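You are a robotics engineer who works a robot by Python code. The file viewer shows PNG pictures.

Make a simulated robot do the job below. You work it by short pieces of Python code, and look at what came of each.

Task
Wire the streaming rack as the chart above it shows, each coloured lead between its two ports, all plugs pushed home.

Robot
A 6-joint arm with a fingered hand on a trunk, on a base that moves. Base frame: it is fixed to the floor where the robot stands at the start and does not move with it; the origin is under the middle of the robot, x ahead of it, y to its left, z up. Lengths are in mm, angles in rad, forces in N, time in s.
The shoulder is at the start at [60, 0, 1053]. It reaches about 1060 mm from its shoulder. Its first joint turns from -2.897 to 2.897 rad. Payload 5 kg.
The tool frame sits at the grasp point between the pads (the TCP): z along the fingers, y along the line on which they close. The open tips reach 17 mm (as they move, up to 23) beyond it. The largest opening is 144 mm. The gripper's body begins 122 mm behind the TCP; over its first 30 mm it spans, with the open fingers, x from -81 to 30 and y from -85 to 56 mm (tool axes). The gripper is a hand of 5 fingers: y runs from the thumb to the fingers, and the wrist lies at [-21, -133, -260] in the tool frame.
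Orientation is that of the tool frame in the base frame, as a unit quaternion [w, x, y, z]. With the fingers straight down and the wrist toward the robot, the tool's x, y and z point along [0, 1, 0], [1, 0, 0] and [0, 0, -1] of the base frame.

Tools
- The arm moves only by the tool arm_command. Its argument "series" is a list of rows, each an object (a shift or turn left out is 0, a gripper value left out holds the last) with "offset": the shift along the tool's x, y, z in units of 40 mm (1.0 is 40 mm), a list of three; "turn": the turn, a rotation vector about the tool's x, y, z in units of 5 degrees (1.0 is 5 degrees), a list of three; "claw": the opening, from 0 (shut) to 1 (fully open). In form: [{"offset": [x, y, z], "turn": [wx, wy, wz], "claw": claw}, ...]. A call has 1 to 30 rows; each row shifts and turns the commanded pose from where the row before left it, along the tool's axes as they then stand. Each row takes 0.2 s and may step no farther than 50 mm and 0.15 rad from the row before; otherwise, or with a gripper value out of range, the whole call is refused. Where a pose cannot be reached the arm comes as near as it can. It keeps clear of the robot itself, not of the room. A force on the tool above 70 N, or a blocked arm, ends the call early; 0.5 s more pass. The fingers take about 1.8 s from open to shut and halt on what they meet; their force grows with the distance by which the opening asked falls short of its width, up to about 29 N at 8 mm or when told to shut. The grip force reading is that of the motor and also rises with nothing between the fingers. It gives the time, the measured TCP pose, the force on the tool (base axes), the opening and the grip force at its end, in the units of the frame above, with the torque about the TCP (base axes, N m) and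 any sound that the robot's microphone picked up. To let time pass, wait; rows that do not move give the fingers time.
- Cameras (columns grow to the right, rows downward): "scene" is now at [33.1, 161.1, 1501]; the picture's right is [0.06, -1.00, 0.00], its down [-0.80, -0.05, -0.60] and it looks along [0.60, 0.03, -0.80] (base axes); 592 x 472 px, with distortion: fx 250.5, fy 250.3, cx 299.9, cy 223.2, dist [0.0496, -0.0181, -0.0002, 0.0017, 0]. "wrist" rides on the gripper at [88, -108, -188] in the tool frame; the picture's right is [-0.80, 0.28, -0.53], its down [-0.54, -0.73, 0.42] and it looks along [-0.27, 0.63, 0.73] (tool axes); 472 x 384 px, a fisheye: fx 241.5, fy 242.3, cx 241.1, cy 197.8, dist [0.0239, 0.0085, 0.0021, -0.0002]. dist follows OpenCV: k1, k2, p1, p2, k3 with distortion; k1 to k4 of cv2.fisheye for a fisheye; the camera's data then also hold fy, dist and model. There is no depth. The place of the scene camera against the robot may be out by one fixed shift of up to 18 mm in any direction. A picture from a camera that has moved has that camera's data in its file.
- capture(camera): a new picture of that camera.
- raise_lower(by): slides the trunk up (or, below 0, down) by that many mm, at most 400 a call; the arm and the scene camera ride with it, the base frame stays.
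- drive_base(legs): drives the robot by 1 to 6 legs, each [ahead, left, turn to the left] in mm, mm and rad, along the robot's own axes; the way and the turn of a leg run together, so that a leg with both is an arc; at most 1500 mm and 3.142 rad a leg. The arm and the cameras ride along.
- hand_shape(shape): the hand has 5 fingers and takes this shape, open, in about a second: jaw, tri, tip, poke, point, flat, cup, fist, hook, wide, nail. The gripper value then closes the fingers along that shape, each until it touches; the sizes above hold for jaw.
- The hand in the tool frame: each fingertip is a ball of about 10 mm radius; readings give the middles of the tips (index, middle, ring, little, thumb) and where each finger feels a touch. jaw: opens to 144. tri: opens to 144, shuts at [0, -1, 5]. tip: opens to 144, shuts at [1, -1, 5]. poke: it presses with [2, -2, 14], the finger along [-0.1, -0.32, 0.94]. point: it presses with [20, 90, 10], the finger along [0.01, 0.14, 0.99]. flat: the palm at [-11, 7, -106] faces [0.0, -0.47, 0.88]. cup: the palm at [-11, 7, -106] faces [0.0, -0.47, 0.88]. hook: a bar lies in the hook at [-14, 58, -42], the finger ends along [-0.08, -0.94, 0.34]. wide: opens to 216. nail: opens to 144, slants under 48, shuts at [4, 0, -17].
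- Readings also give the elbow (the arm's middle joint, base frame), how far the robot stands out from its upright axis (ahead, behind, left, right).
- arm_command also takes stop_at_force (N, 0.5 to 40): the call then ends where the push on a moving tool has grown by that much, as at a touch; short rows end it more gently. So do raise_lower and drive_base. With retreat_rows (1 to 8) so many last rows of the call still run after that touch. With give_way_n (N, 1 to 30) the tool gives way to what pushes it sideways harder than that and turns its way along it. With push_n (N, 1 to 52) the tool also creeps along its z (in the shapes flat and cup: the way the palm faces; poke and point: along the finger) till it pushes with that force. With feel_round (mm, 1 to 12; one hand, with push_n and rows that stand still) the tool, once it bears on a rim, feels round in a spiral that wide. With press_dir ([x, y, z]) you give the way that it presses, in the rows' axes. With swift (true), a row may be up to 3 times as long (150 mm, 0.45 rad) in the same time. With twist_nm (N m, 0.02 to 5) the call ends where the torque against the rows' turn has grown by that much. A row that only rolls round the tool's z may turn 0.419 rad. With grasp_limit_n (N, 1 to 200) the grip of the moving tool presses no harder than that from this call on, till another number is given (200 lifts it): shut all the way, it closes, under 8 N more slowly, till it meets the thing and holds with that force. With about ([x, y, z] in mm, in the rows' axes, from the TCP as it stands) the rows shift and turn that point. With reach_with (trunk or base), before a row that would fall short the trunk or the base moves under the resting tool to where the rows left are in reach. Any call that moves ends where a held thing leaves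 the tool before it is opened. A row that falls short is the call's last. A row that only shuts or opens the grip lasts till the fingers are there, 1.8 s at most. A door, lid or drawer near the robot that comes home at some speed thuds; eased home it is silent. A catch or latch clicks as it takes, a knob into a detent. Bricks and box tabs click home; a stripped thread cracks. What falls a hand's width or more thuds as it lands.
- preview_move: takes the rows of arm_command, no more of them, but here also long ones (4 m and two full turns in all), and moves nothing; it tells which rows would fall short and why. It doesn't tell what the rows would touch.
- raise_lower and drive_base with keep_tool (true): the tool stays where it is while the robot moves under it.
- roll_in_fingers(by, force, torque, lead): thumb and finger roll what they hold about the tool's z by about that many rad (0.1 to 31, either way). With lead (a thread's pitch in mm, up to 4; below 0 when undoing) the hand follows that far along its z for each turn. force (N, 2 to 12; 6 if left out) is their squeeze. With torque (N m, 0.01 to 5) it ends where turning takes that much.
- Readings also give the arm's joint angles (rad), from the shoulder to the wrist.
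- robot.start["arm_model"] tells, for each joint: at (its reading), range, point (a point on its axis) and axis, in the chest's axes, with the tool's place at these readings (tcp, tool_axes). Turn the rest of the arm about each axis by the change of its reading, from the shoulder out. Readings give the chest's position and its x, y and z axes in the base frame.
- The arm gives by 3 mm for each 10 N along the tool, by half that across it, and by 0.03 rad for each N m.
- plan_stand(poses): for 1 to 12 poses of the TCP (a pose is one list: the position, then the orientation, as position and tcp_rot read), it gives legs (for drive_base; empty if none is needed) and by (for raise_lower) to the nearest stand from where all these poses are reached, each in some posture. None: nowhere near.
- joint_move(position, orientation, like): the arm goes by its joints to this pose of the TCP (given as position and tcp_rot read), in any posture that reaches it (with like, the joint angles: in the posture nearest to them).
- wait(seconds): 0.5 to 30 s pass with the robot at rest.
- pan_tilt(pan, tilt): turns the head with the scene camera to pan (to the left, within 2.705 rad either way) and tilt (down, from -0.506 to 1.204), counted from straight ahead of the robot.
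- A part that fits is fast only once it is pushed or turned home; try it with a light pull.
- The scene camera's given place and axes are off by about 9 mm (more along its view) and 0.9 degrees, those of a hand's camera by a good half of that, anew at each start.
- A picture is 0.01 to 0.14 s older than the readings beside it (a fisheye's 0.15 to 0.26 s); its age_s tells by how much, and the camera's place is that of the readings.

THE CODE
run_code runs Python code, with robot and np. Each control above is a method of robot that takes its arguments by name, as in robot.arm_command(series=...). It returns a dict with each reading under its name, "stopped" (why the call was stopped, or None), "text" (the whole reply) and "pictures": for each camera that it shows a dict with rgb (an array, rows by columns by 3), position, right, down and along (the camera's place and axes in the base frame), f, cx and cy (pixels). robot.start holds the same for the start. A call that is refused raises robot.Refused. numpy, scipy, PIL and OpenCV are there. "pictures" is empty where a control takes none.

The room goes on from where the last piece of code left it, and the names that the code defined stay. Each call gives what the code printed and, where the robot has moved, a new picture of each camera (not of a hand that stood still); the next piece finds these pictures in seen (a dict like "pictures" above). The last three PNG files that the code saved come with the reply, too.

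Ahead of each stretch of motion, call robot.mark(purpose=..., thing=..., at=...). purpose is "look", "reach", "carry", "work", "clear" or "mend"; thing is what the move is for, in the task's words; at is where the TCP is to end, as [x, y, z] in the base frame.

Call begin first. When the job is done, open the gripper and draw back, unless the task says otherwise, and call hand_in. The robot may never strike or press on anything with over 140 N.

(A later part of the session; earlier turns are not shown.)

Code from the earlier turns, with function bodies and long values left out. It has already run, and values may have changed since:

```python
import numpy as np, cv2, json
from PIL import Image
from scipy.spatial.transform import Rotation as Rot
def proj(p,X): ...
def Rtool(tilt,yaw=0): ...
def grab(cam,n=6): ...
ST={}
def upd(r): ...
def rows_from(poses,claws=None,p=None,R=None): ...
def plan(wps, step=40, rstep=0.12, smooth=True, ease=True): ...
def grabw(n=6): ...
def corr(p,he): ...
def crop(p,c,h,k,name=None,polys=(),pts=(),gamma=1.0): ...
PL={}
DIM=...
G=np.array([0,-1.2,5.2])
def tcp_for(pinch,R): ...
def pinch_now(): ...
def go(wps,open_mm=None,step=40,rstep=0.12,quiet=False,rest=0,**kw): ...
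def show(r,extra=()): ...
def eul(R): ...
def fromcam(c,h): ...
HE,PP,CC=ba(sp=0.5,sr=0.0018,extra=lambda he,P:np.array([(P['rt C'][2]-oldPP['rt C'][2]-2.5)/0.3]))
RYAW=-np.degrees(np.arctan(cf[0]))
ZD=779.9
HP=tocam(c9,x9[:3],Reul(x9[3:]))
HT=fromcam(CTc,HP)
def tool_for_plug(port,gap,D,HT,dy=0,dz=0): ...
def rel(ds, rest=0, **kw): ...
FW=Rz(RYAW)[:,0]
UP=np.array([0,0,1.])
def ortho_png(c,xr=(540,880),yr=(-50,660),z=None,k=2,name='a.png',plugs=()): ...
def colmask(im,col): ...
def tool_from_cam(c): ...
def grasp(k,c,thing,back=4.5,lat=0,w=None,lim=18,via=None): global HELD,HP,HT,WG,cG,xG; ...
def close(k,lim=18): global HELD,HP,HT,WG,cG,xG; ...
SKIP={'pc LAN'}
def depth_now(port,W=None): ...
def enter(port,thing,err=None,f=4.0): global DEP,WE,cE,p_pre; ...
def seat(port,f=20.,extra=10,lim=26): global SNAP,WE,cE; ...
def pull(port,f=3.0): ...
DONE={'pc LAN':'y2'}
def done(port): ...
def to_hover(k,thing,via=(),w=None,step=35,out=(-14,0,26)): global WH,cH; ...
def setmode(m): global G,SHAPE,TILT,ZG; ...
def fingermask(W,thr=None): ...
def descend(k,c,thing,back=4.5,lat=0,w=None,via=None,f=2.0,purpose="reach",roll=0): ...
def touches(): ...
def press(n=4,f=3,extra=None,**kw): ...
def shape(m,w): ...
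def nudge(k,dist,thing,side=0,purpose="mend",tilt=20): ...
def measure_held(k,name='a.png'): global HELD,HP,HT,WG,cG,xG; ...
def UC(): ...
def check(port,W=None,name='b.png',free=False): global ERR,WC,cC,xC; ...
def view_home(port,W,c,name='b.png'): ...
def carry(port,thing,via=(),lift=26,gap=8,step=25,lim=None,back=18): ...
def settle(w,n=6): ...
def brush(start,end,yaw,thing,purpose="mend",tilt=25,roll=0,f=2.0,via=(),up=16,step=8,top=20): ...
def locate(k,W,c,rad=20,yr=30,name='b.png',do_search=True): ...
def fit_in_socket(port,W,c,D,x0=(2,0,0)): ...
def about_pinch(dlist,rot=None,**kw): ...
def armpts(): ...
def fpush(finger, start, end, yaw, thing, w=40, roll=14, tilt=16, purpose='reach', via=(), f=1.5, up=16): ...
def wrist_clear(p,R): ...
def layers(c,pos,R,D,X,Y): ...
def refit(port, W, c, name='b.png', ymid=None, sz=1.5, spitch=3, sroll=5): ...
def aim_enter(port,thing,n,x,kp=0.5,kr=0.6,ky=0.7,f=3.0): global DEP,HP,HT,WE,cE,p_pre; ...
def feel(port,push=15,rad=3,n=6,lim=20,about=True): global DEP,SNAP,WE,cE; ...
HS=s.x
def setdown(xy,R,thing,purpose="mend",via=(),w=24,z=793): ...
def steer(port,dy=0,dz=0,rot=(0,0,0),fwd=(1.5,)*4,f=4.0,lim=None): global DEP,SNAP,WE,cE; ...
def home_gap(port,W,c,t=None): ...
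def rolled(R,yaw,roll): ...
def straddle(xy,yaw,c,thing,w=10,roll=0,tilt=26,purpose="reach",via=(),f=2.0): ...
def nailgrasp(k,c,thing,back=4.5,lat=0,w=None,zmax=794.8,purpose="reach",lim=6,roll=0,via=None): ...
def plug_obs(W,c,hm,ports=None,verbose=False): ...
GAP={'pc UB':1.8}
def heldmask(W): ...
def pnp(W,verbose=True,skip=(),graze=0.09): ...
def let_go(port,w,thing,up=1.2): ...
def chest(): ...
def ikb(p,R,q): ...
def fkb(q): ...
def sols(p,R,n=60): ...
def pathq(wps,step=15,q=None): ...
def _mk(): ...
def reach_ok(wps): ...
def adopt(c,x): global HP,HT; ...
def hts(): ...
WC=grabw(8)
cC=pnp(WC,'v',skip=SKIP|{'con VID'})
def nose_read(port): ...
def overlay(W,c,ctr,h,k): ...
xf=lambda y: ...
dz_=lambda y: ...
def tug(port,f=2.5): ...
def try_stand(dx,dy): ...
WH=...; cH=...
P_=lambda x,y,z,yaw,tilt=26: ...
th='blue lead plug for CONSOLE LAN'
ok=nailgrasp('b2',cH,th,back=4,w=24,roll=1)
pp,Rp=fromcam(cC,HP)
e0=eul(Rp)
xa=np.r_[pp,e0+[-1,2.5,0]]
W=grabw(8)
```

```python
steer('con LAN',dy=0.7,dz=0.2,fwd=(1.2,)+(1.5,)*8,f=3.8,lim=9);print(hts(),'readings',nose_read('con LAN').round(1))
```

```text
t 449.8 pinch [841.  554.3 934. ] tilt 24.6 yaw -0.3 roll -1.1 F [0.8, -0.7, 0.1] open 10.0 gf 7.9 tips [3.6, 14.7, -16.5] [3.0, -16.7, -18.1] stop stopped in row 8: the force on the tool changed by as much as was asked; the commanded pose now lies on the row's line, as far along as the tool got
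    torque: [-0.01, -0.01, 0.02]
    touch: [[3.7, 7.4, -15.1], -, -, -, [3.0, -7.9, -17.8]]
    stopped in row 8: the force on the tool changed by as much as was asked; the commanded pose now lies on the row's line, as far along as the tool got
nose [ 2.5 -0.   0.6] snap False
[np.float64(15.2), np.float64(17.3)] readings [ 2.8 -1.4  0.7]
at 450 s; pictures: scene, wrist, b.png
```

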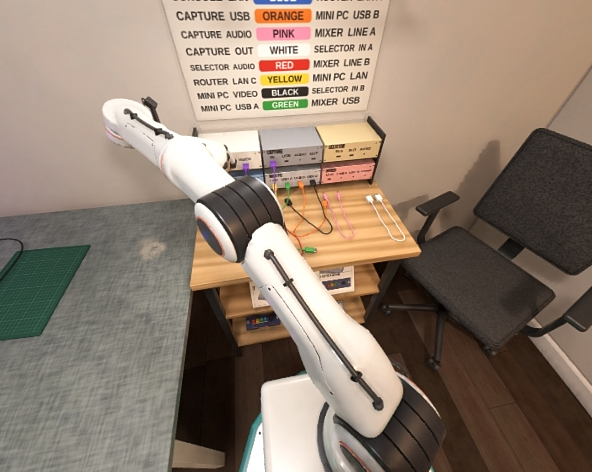

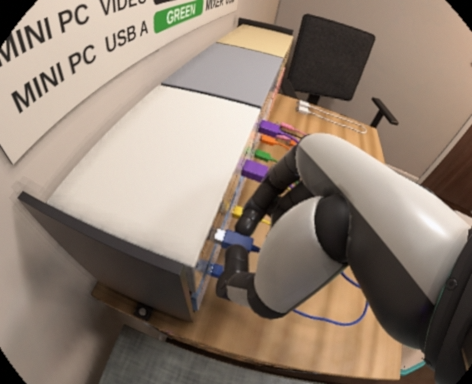

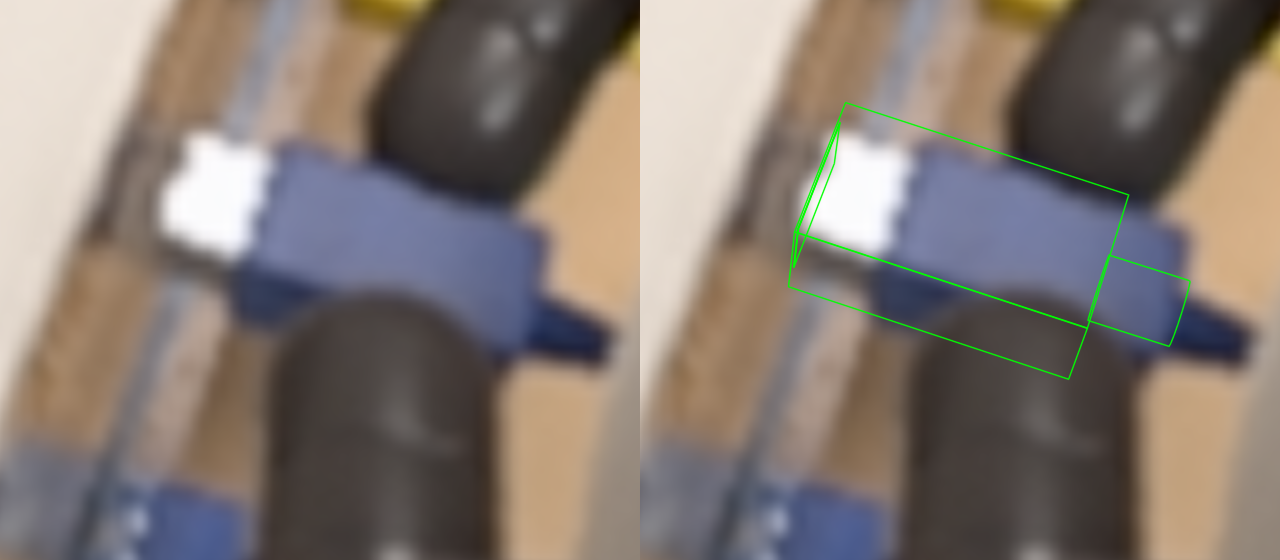

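```python
steer('con LAN',fwd=(1.0,)+(2.0,)*7+(1.0,),f=18,lim=22);print(hts())
if SNAP:
    F=tug('con LAN')
    if F>0.9: done('con LAN');let_go('con LAN',21,'blue lead plug in CONSOLE LAN',up=0.2)
S=grab('scene',10); cS=corr(S,HS); ortho_png(cS,xr=(530,880),yr=(-60,440),k=2.6,name='a.png')
```

```text
t 451.9 pinch [851.7 556.2 934.1] tilt 24.6 yaw -0.5 roll -1.4 F [-16.5, -1.6, 1.4] open 11.1 gf 22.1 tips [3.6, 14.7, -16.5] [1.4, -14.6, -18.9] stop None
    torque: [0.04, -0.18, -0.05]
    touch: [[1.0, 7.9, -12.2], -, -, -, [-2.1, -7.2, -13.4]]
    heard: snap
nose [12.8  0.   0.6] snap True
[np.float64(11.4), np.float64(11.1)]
t 453.2 pinch [847.6 555.  934.9] tilt 24.6 yaw -0.0 roll -1.1 F [6.7, 2.4, -0.1] open 9.6 gf 21.6 tips [5.2, 14.4, -15.8] [4.3, -16.3, -17.8] stop None
    mean force: [7.2, 3.02, 0.83]
    touch: [[1.6, 7.0, -13.3], -, -, -, [3.2, -8.2, -15.4]]
went back 4.1 of 10.5
t 456.1 pinch [846.2 554.9 933.8] tilt 24.5 yaw -0.0 roll -1.1 F [-0.8, 0.0, -0.1] open 20.8 gf 0.1 tips [3.2, 21.2, -16.0] [2.9, -21.5, -18.4] stop None
    mean force: [0.11, -0.18, 0.2]
at 456 s; pictures: scene, wrist, b.png, a.png
```

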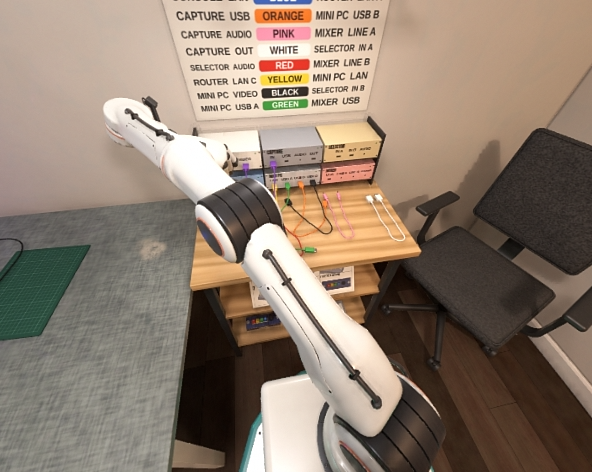

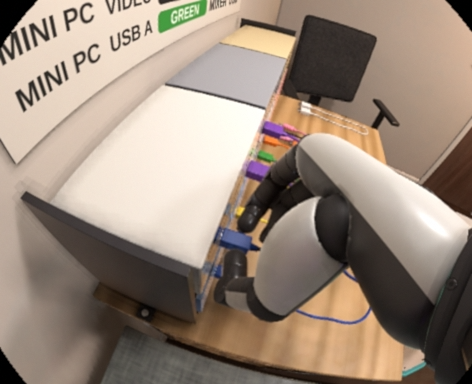

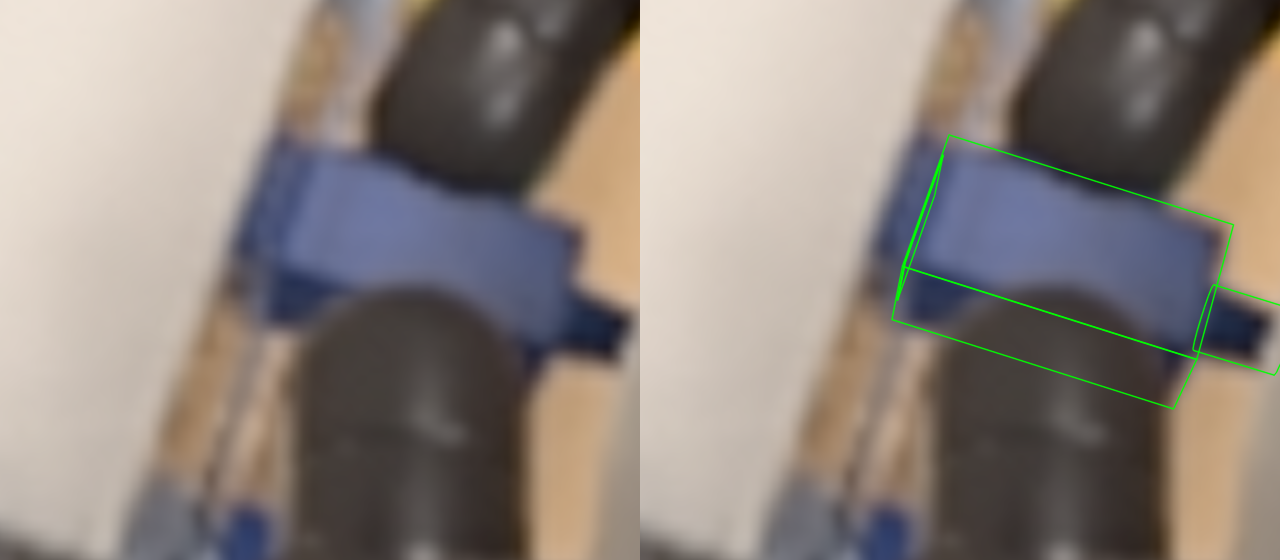

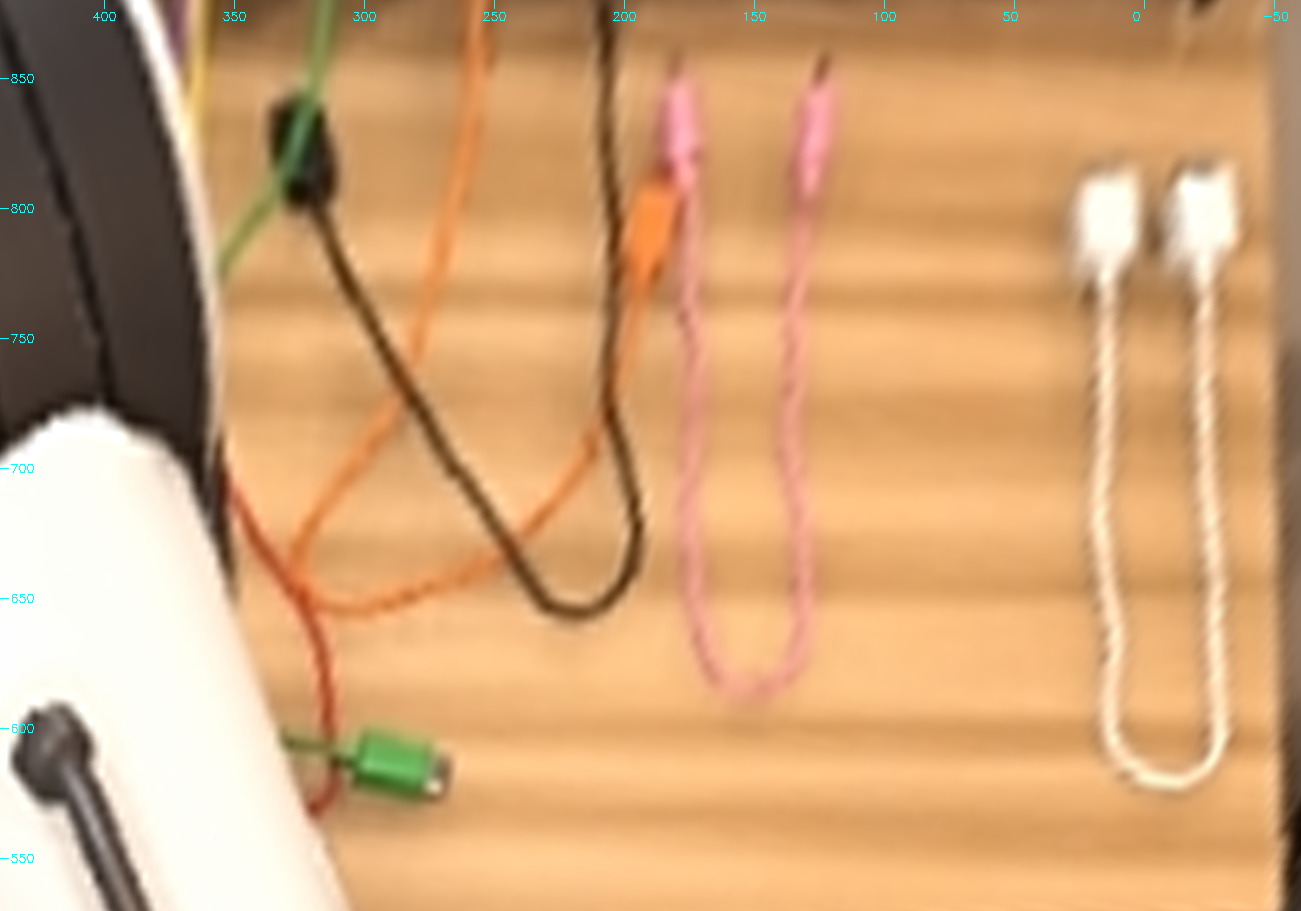

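```python
R=ST['R'].copy();Ru=Rtool(26,RYAW)
def port_pinch(port,back=4.5,dz=7.6,gap=0): return PP[port]-FW*(14+back+gap)+UP*dz
g=port_pinch('pc UB',gap=2,dz=11);ph=tcp_for(g+[-26,0,22],Ru)
wps=[(ST['p']+[-5,0,13],R),(ST['p']+[-60,-15,30],R),P_(748,340,950,0),P_(775,276,890,1),(ph,Ru)]
robot.mark(purpose="mend", thing='orange lead plug in MINI PC USB B (backed out 2 mm)', at=ph.round().tolist())
if reach_ok(wps):
    go(wps,step=36,rest=3,open_mm=22);WH=grabw(8);cH=pnp(WH,'v',skip=SKIP)
    for p_ in ('pc UA','pc UB','pc VID','pc LAN','cap IN'): print(p_,home_gap(p_,WH,cH))
    Image.fromarray(np.hstack([crop(WH,proj(cH,PP['pc UB']).round()+[15,0],(45,65),7,gamma=.8),overlay(WH,cH,proj(cH,PP['pc UB']).round()+[15,0],(45,65),7)])).save('a.png')
    S=grab('scene',10);cS=corr(S,HS);crop(S,(255,185),(65,45),9,'b.png')
```

```text
ik err 0.0 margins [2.24 1.24 0.79 1.52 0.96 0.86] end [-0.22  0.48  0.    1.63 -1.23  1.15  2.13]
t 459.4 pinch [825.9 271.4 867.4] tilt 26.0 yaw 1.1 roll 0.1 F [-0.2, 0.4, 0.6] open 22.1 gf 0.1 tips [3.8, 22.3, -16.0] [3.3, -22.4, -18.5] stop None
    mean force: [0.45, -0.01, -0.53]
   pc LAN [-3.94 -2.06] rms 18.3
   pc UB [2.05 0.9 ] rms 5.1
   pc VID [0.9  1.18] rms 5.4
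   pc UA [1.37 2.24] rms 4.6
   cap IN [3.38 3.82] rms 7.4
[('sel A', [1.1, 0.8], np.float64(0.18)), ('sel B', [1.0, 0.8], np.float64(0.16)), ('sel AUD', [0.6, 1.5], np.float64(0.14)), ('cap OUT', [1.3, 1.6], np.float64(0.25)), ('cap AUD', [1.9, 1.4], np.float64(0.29)), ('cap USB', [2.1, 2.0], np.float64(0.34)), ('mx USB', [1.0, 1.0], np.float64(0.16)), ('s sel TL', [1.1, 1.7], np.float64(0.23)), ('s sel BL', [-1.3, -0.3], np.float64(0.21)), ('led cap', [1.4, 1.3], np.float64(0.26)), ('s rt R0', [1.7, 2.1], np.float64(0.27)), ('s pc L0', [1.8, 1.9], np.float64(0.27)), ('s pc R0', [2.7, 0.3], np.float64(0.2)), ('s cap R0', [1.9, 1.2], np.float64(0.25)), ('s mx L1', [-0.7, 1.4], np.float64(0.17)), ('pc UB', [2.1, 0.9], None), ('pc VID', [0.9, 1.2], None), ('pc UA', [1.4, 2.2], None)]
pnp n 15 shift px [1.33 1.35] d [-1.5 -0.8  0.3] [2.3 0.5 0.5] rms 0.3
pc UA (0.2, 4.3)
pc UB (2.3, 4.3)
pc VID (-0.4, 5.4)
pc LAN (-2.9, 13.0)
cap IN (-1.7, 5.2)
at 459 s; pictures: scene, wrist, a.png, b.png
```

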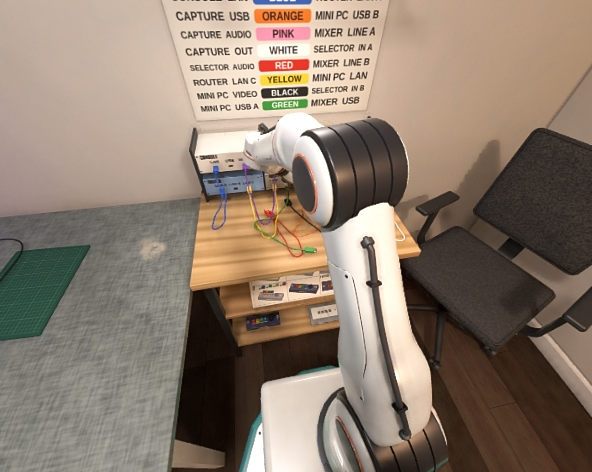

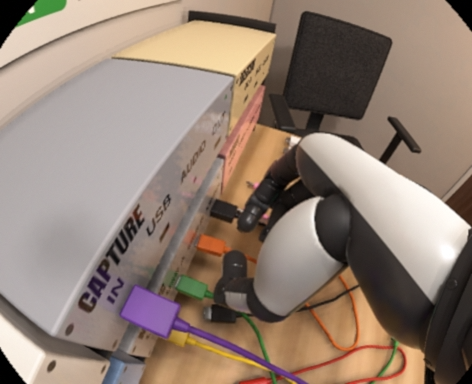

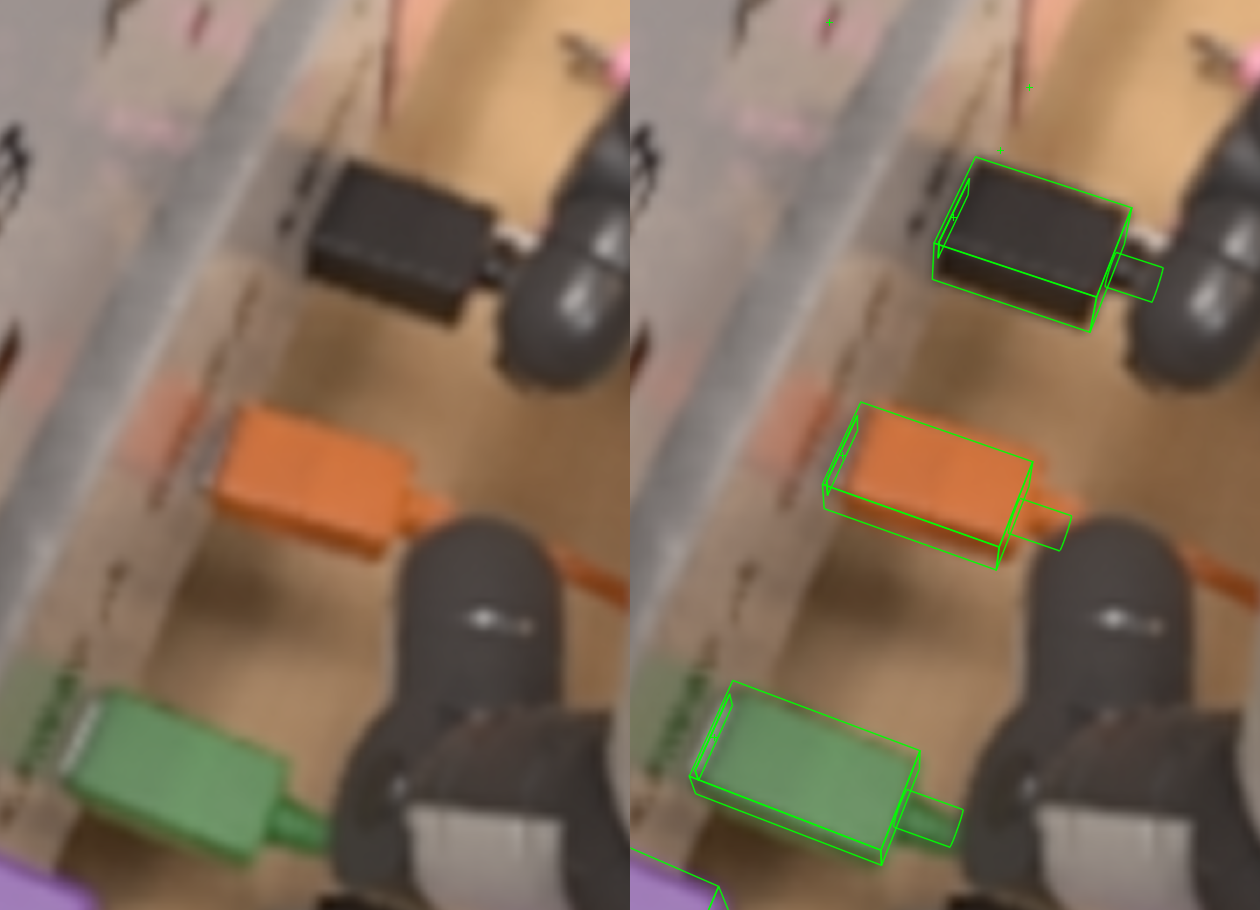

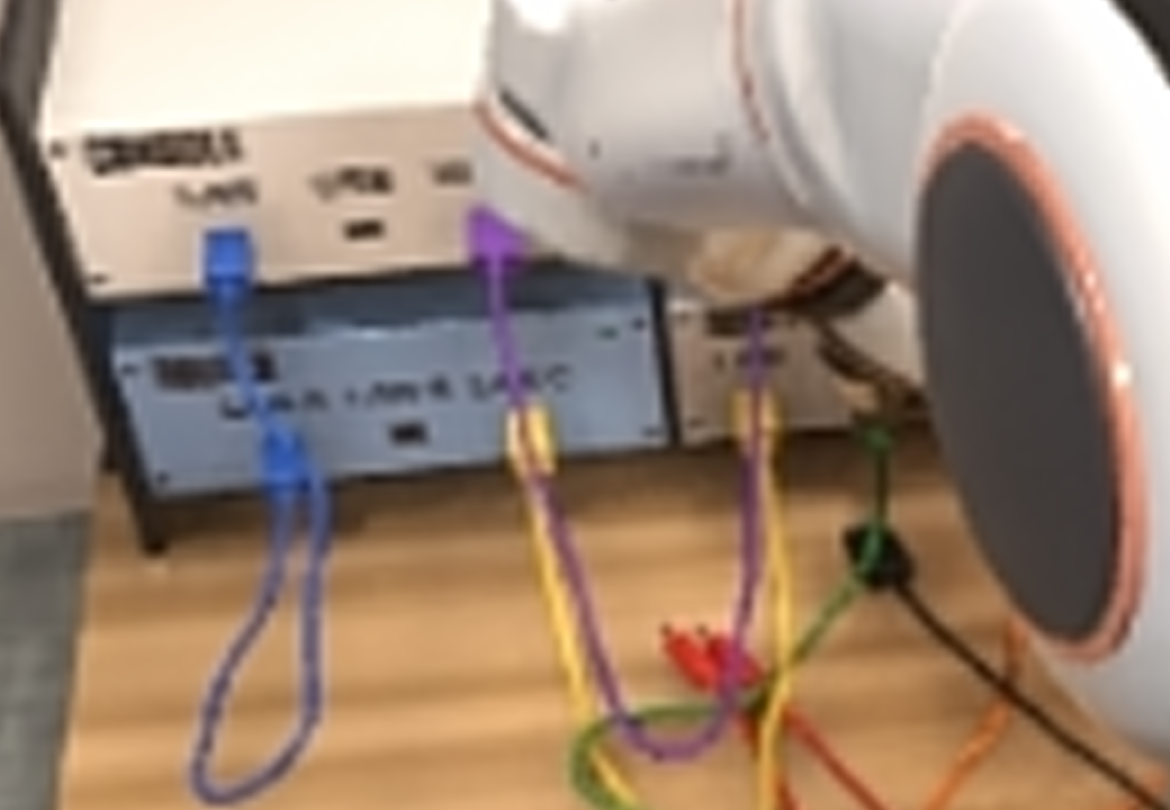

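```python
import inspect
names=['upd','show','Rtool','rolled','P_','tcp_for','pinch_now','go','rel','about_pinch','press','touches','hts','grabw','pnp','home_gap','locate','to_hover','descend','nailgrasp','straddle','carry','check','adopt','steer','feel','tug','done','let_go','port_pinch','setdown','fpush','wrist_clear','reach_ok','nose_read','depth_now','ortho_png','tips_png','overlay','hover_pose','tool_for_plug','look_plug','search','fit6']
Image.fromarray(WH['rgb'].astype(np.uint8)).resize((1416,1152),Image.LANCZOS).save('a.png')
S=grab('scene',4)
Image.fromarray(S['rgb'].astype(np.uint8)).resize((1184,944),Image.LANCZOS).save('b.png')
print(pinch_now(), DONE, GAP, SKIP)
for p in DONE: 
    try: print(p,home_gap(p,WH,cH))
    except Exception as e: print(p,e)
```

```text
[825.90270442 271.44544638 867.36227304] {'pc LAN': 'y2', 'rt C': 'y1', 'pc UB': 'o1', 'pc VID': 'k1', 'pc UA': 'g1', 'cap IN': 'p2', 'con VID': 'p1', 'rt A': 'b1', 'con LAN': 'b2'} {'pc UB': 1.8} {'pc UA', 'pc VID', 'con LAN', 'con VID', 'rt C', 'pc LAN', 'pc UB', 'rt A', 'cap IN'}
pc LAN (-2.9, 13.0)
rt C zero-size array to reduction operation maximum which has no identity
pc UB (2.3, 4.3)
pc VID (-0.4, 5.4)
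pc UA (0.2, 4.3)
cap IN (-1.7, 5.2)
con VID zero-size array to reduction operation maximum which has no identity
rt A zero-size array to reduction operation maximum which has no identity
con LAN zero-size array to reduction operation maximum which has no identity
at 459 s; pictures: a.png, b.png
```

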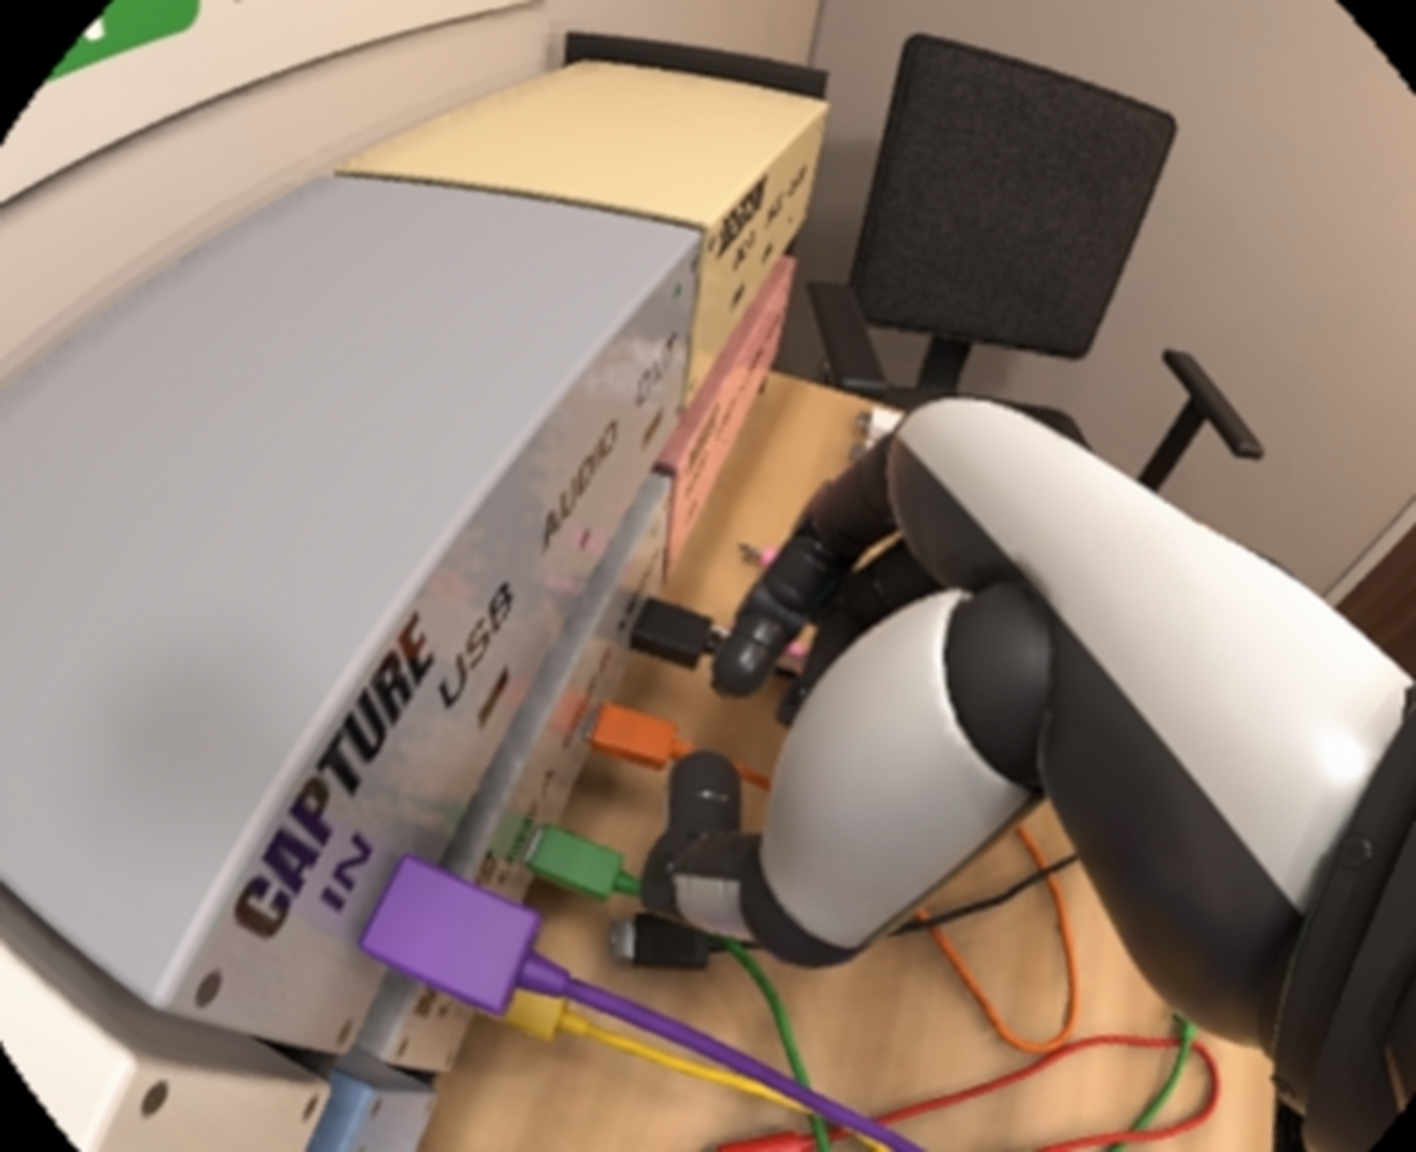

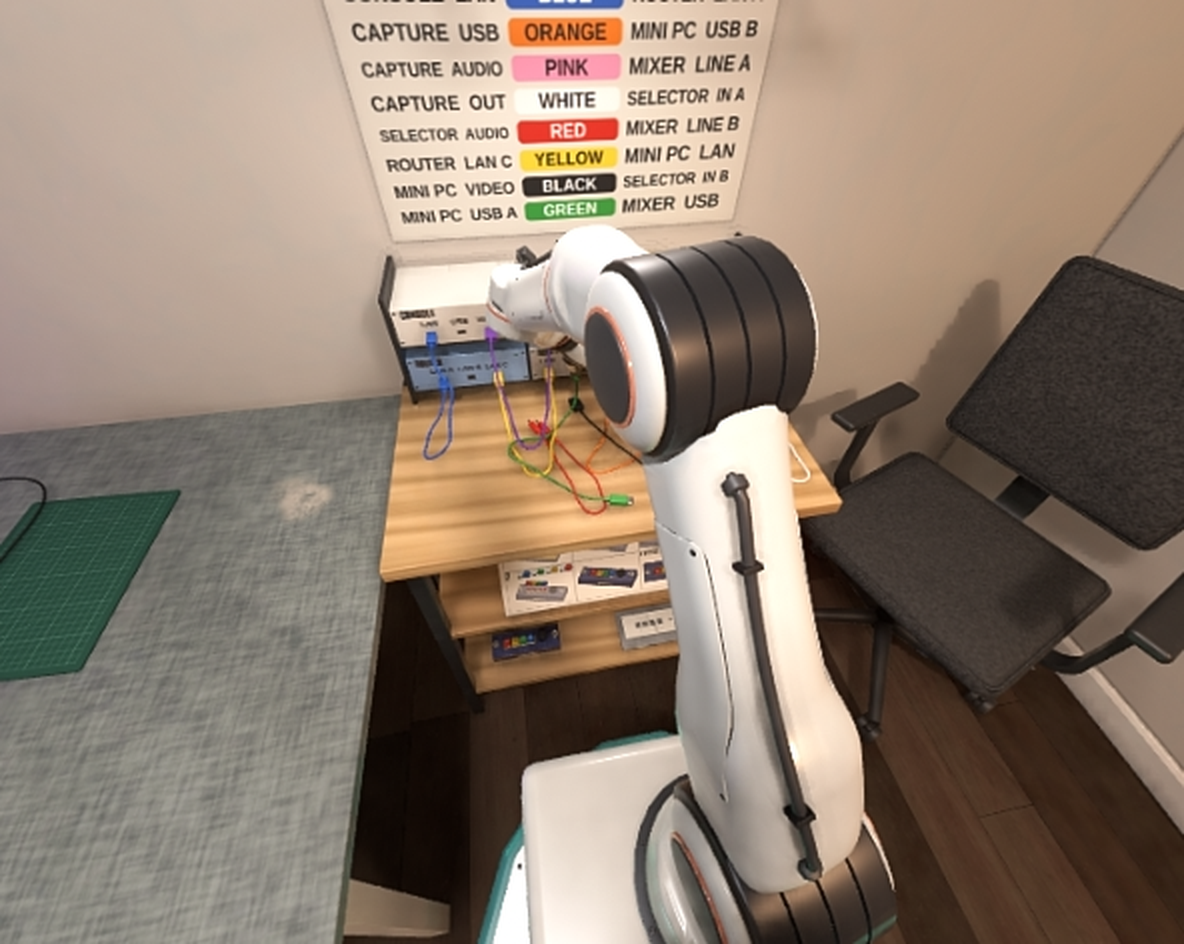

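```python
pc_,Rc_=tool_from_cam(cH);print('cam-vs-read',(pc_-ST['p']).round(1))
ST['p'],ST['R']=pc_,Rc_
R=rolled(Rtool(26,RYAW),RYAW,2.5);g=port_pinch('pc UB',gap=2.3,dz=10)
print(g)
wps=[(tcp_for(g+[0,0,13],R),R)]
assert reach_ok(wps+[(tcp_for(g,R),R)])
robot.mark(purpose="mend",thing="orange plug in Mini PC USB B",at=tcp_for(g,R).round().tolist())
poses=plan(wps,14,.1);p1=poses[-1][0];poses+=[(p1-[0,0,d],R) for d in (4,7.5,10,12,13.5)]
r=upd(robot.arm_command(series=rows_from(poses),stop_at_force=3.0));show(r);touches()
W=grabw(3);c=pnp(W,skip=SKIP);pt,Rt=tool_from_cam(c);print('pinch by cam',(pt+Rt@G-PP['pc UB']).round(1))
crop(W,UC(),(60,55),7,'a.png',gamma=.7)
```

```text
cam-vs-read [-0.1  0.7 -1.2]
[850.84305024 272.11524001 843.15440406]
ik err 0.0 margins [2.67 1.5  1.01 1.68 1.76 0.88] end [-0.19  0.56  0.    1.55 -1.18  1.1   2.13]
t 462.1 pinch [848.8 272.5 846.4] tilt 25.8 yaw 0.9 roll -2.7 F [0.1, 0.5, 0.9] open 21.3 gf 0.1 tips [2.4, 20.8, -14.7] [3.3, -22.4, -18.5] stop stopped in row 8: the force on the tool changed by as much as was asked; the commanded pose now lies on the row's line, as far along as the tool got
    touch: [[-1.6, 38.7, -10.3], -, -, -, -]
    stopped in row 8: the force on the tool changed by as much as was asked; the commanded pose now lies on the row's line, as far along as the tool got
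   index [848.3 233.9 836.2]
pnp n 3 shift px [0.7  1.13] d [-0.4 -0.7 -0.3] [ 1.2 -0.7 -0.3] rms 0.38
pinch by cam [-22.4   1.8  14.5]
at 462 s; pictures: scene, wrist, a.png
```

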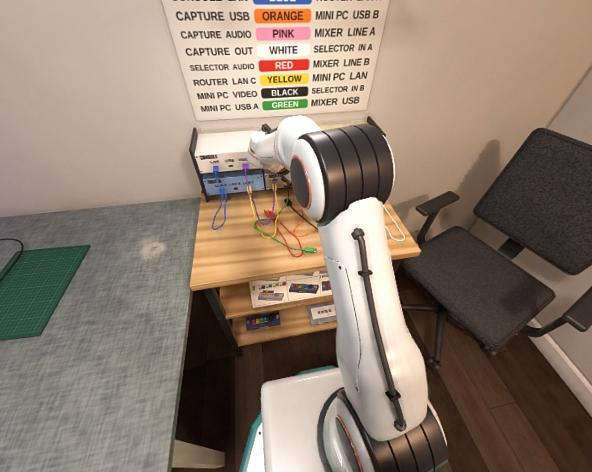

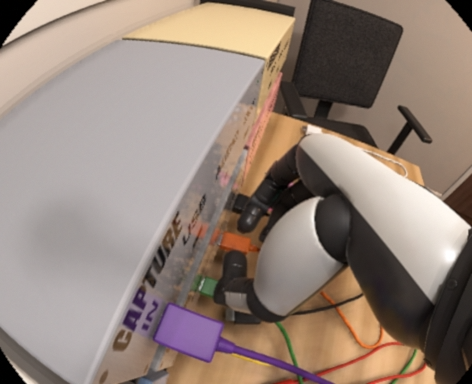

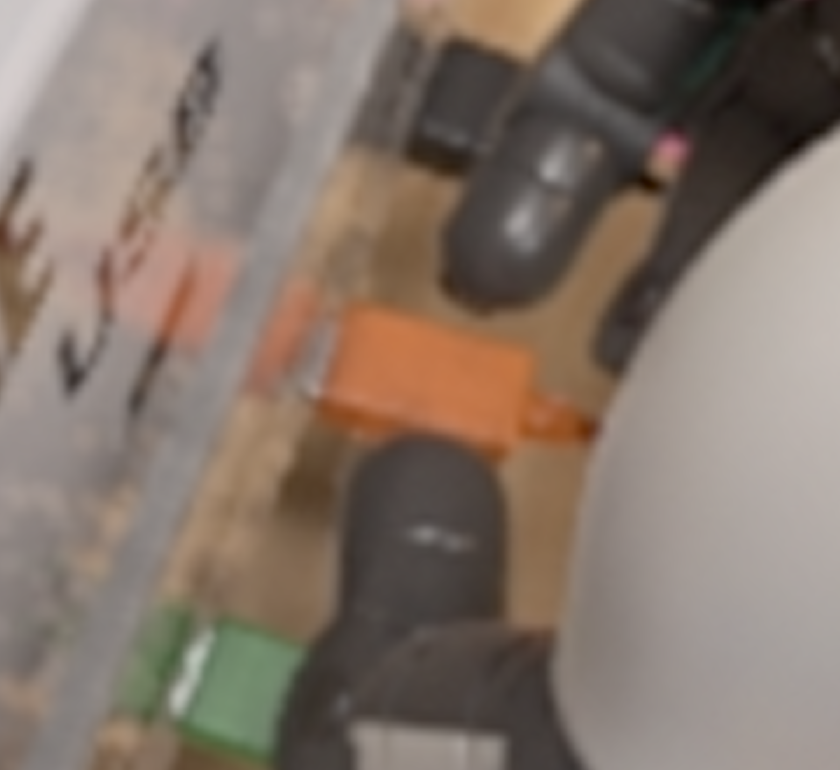

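```python
r=about_pinch([np.array([0.6,-0.5,-1.2]),np.array([0.4,-0.3,-1.2])],rot=[FW*-0.8,FW*-0.7],stop_at_force=4.0);touches()
r=press(6,f=3.0,extra={'claw':0.0},grasp_limit_n=16);touches();print(hts())
W=grabw(3);crop(W,UC(),(60,55),7,'a.png',gamma=.7)
```

```text
t 462.7 pinch [848.5 272.5 845. ] tilt 26.1 yaw 1.1 roll -1.5 F [-1.0, 0.5, 2.2] open 23.0 gf 0.0 tips [4.3, 20.9, -15.8] [3.3, -22.4, -18.5] stop None
    touch: [[-0.5, 37.6, -12.4], -, -, -, -]
   index [848.2 234.7 838. ]
t 464.8 pinch [848.5 270.9 845.1] tilt 26.0 yaw 1.0 roll -1.3 F [-1.3, -3.1, 1.9] open 8.6 gf 15.4 tips [5.2, 13.9, -16.5] [2.7, -16.7, -17.9] stop None
    mean force: [-1.08, -1.47, 2.84]
    torque: [-0.08, 0.01, -0.04]
    touch: [[-1.6, 7.7, -6.4], -, -, -, [-1.7, -9.6, -6.7]]
   index [849.3 263.2 833.1]
   thumb [848.8 280.5 833.7]
[np.float64(5.1), np.float64(5.3)]
at 465 s; pictures: scene, wrist, a.png
```

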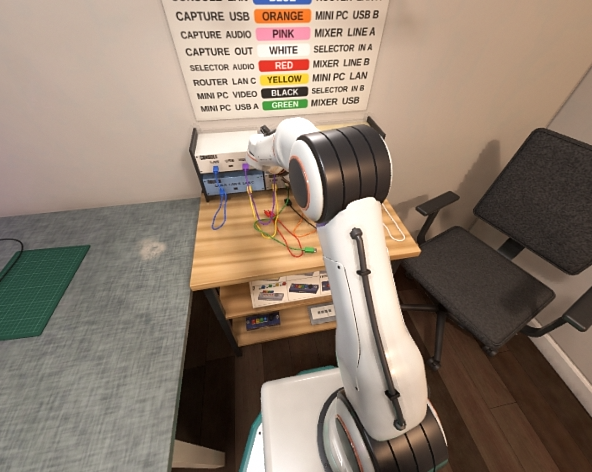

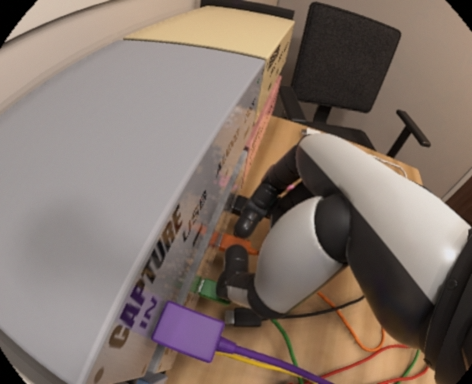

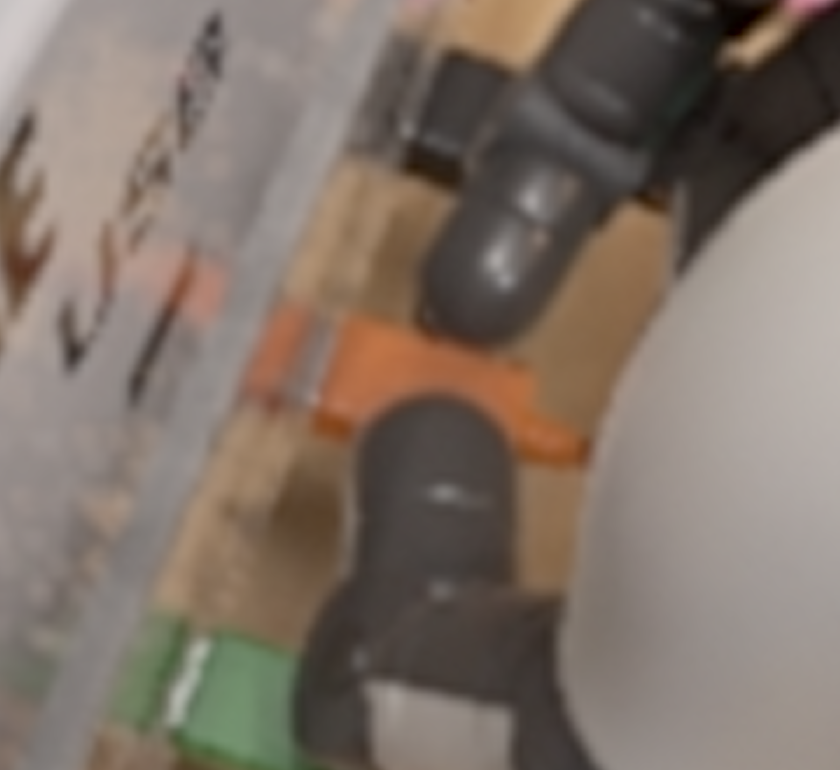

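```python
robot.mark(purpose="work",thing="orange plug in Mini PC USB B",at=(ST['p']+FW*3).round().tolist())
r=rel([FW*1.5]*7,stop_at_force=14,grasp_limit_n=22);touches();print(r['text'][-400:])
W=grabw(4);c=pnp(W,skip=SKIP);print(home_gap('pc UB',W,c))
crop(W,UC(),(60,55),7,'a.png',gamma=.7)
```

```text
t 466.7 pinch [856.5 271.6 846.4] tilt 25.9 yaw 0.6 roll -1.3 F [-8.3, -1.5, 5.5] open 7.9 gf 22.0 tips [4.1, 14.1, -15.5] [1.7, -15.6, -17.6] stop None
    touch: [[-1.3, 7.6, -8.1], -, -, -, [-2.5, -7.7, -7.0]]
   index [856.8 263.9 836. ]
   thumb [856.  279.2 834.9]
1.513, -1.201, 1.134, 2.114]
elbow: [357.6, 318.7, 1227.2]
joints allow a turn about the tool's z of: [2.269, -1.222]
trunk travel left (down, up): [-362.0, 228.0]
robot x, y, heading: [76.3, 273.3, 0.001]
stands out: [797.0, 319.0, 319.0, 319.0]
chest position: [78.3, 275.4, 954.0]
chest axes: [[1.0, 0.0047, -0.0005], [-0.0047, 1.0, -0.0006], [0.0005, 0.0006, 1.0]]
head pan, tilt: [-0.178, 0.798]
pnp: too few
(1.6, 4.7)
at 467 s; pictures: scene, wrist, a.png
```

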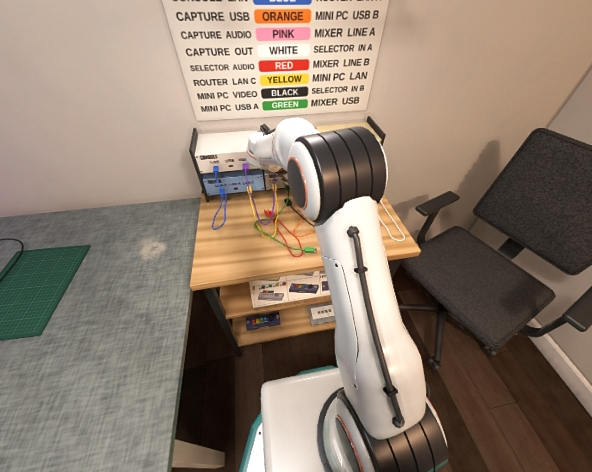

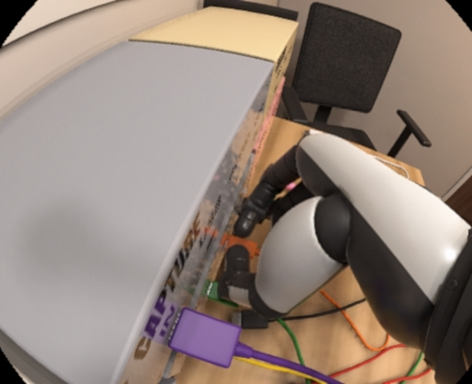

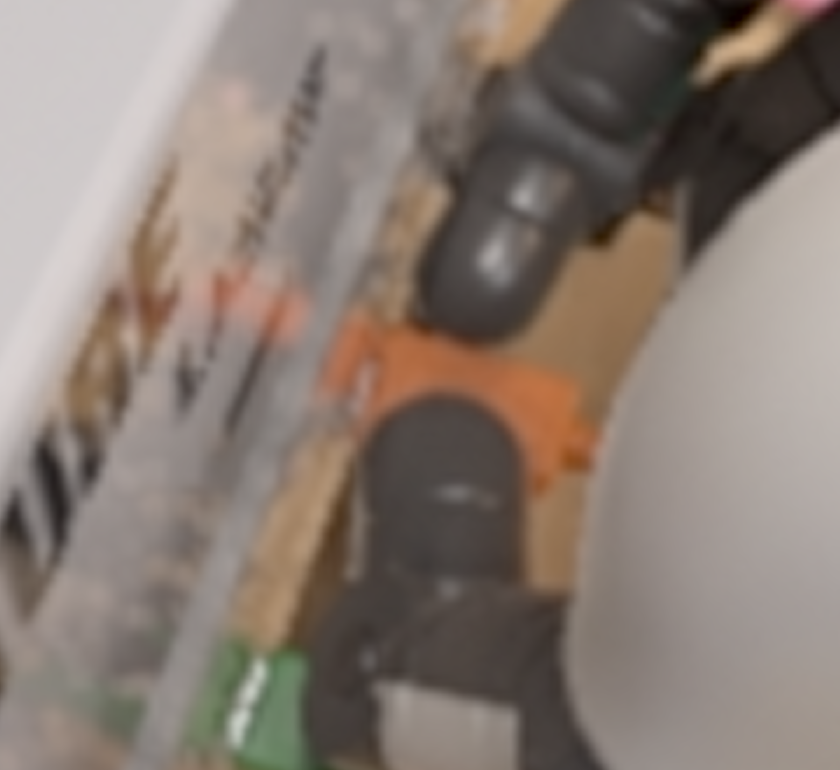

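```python
R=ST['R'].copy();p0=pinch_now()
g=np.array([PP['pc UB'][0]-1.8-27.5-8.5,271.2,843.6])
robot.mark(purpose="mend",thing="orange plug in Mini PC USB B",at=tcp_for(g,R).round().tolist())
r=upd(robot.arm_command(series=[{'claw':19/144,'offset':(R.T@[-1.5,0,1.0]/40).tolist()},{},{}],grasp_limit_n=10));show(r)
p0=pinch_now()
pts=[p0+[0,0,4],p0+[-3,0,7],g+[8,0,10],g+[0,0,8],g+[0,0,4.5],g+[0,0,2],g]
r=upd(robot.arm_command(series=rows_from([(tcp_for(q,R),R) for q in pts],[None,None,None,14/144,None,None,None]),stop_at_force=3.5));show(r);touches()
W=grabw(4);c=pnp(W,skip=SKIP);print(home_gap('pc UB',W,c),home_gap('pc UA',W,c))
crop(W,UC(),(60,55),7,'a.png',gamma=.7)
```

```text
t 468.0 pinch [857.9 272.  845.8] tilt 26.0 yaw 0.9 roll -1.3 F [0.7, 1.0, 2.7] open 16.8 gf 0.0 tips [4.7, 18.9, -16.0] [2.6, -21.5, -17.7] stop None
    mean force: [-0.84, 0.1, 2.11]
    touch: [[1.1, 38.4, -12.9], -, -, -, -]
t 470.2 pinch [834.2 270.4 842.8] tilt 25.8 yaw 1.0 roll -1.3 F [-1.1, -0.2, 0.4] open 13.1 gf 0.0 tips [3.7, 18.5, -15.4] [3.2, -17.8, -18.1] stop None
pnp n 13 shift px [0.55 1.65] d [-0.5 -0.7  0.2] [ 3.9 -0.4  1.3] rms 0.3
(1.1, 3.7) (0.2, 4.8)
at 470 s; pictures: scene, wrist, a.png
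```

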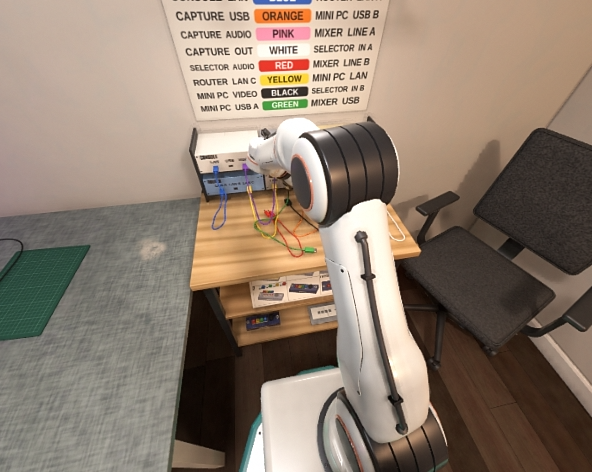

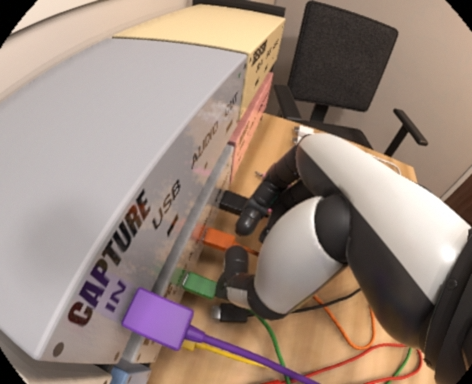

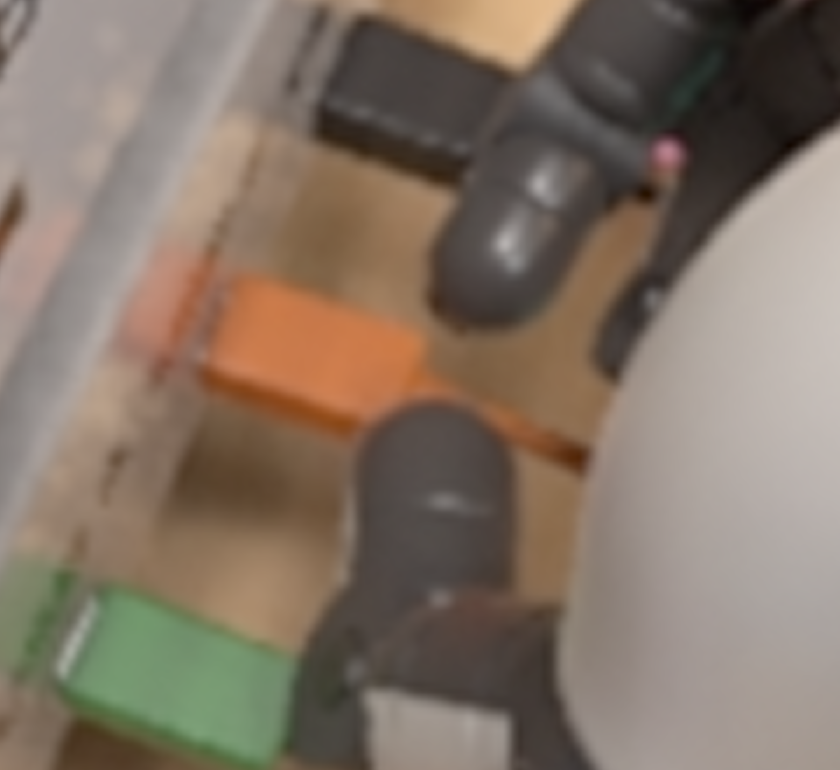

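```python
R=ST['R'].copy()
robot.mark(purpose="work",thing="orange plug in Mini PC USB B",at=(ST['p']+FW*6).round().tolist())
r=upd(robot.arm_command(series=[{'claw':0,'offset':(R.T@[0,0.4,-1.0]/40).tolist()},{},{},{}],grasp_limit_n=10));show(r);touches()
r=rel([FW*1.8]*8,stop_at_force=15);touches()
W=grabw(4);c=pnp(W,skip=SKIP);print(home_gap('pc UB',W,c),home_gap('pc UA',W,c))
crop(W,UC(),(60,55),7,'a.png',gamma=.7)
```

```text
t 471.4 pinch [833.8 271.9 841.9] tilt 25.8 yaw 1.0 roll -1.3 F [-2.5, 0.9, 0.0] open 6.4 gf 10.6 tips [4.0, 13.2, -15.7] [2.9, -16.1, -17.6] stop None
    mean force: [-1.45, 0.05, 0.36]
    touch: [[7.2, 6.7, -6.5], -, -, -, [7.4, -8.4, -6.3]]
   index [842.4 265.3 833.8]
   thumb [842.4 280.4 834.1]
t 473.5 pinch [839.1 271.2 842.7] tilt 26.0 yaw 0.7 roll -1.1 F [-6.2, 1.9, 3.4] open 7.6 gf 10.0 tips [4.8, 14.0, -16.0] [0.1, -17.2, -16.9] stop stopped in row 8: the force on the tool changed by as much as was asked; the commanded pose now lies on the row's line, as far along as the tool got
    touch: [[3.0, 6.2, -8.3], -, -, -, [3.2, -10.2, -7.7]]
    stopped in row 8: the force on the tool changed by as much as was asked; the commanded pose now lies on the row's line, as far along as the tool got
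   index [843.1 264.9 834.5]
   thumb [843.4 281.3 834.3]
pnp n 13 shift px [1.86 0.17] d [-0.6 -0.2 -0.1] [-0.  -5.   2.5] rms 0.34
(0.0, 4.2) (1.4, 5.0)
at 473 s; pictures: scene, wrist, a.png
```

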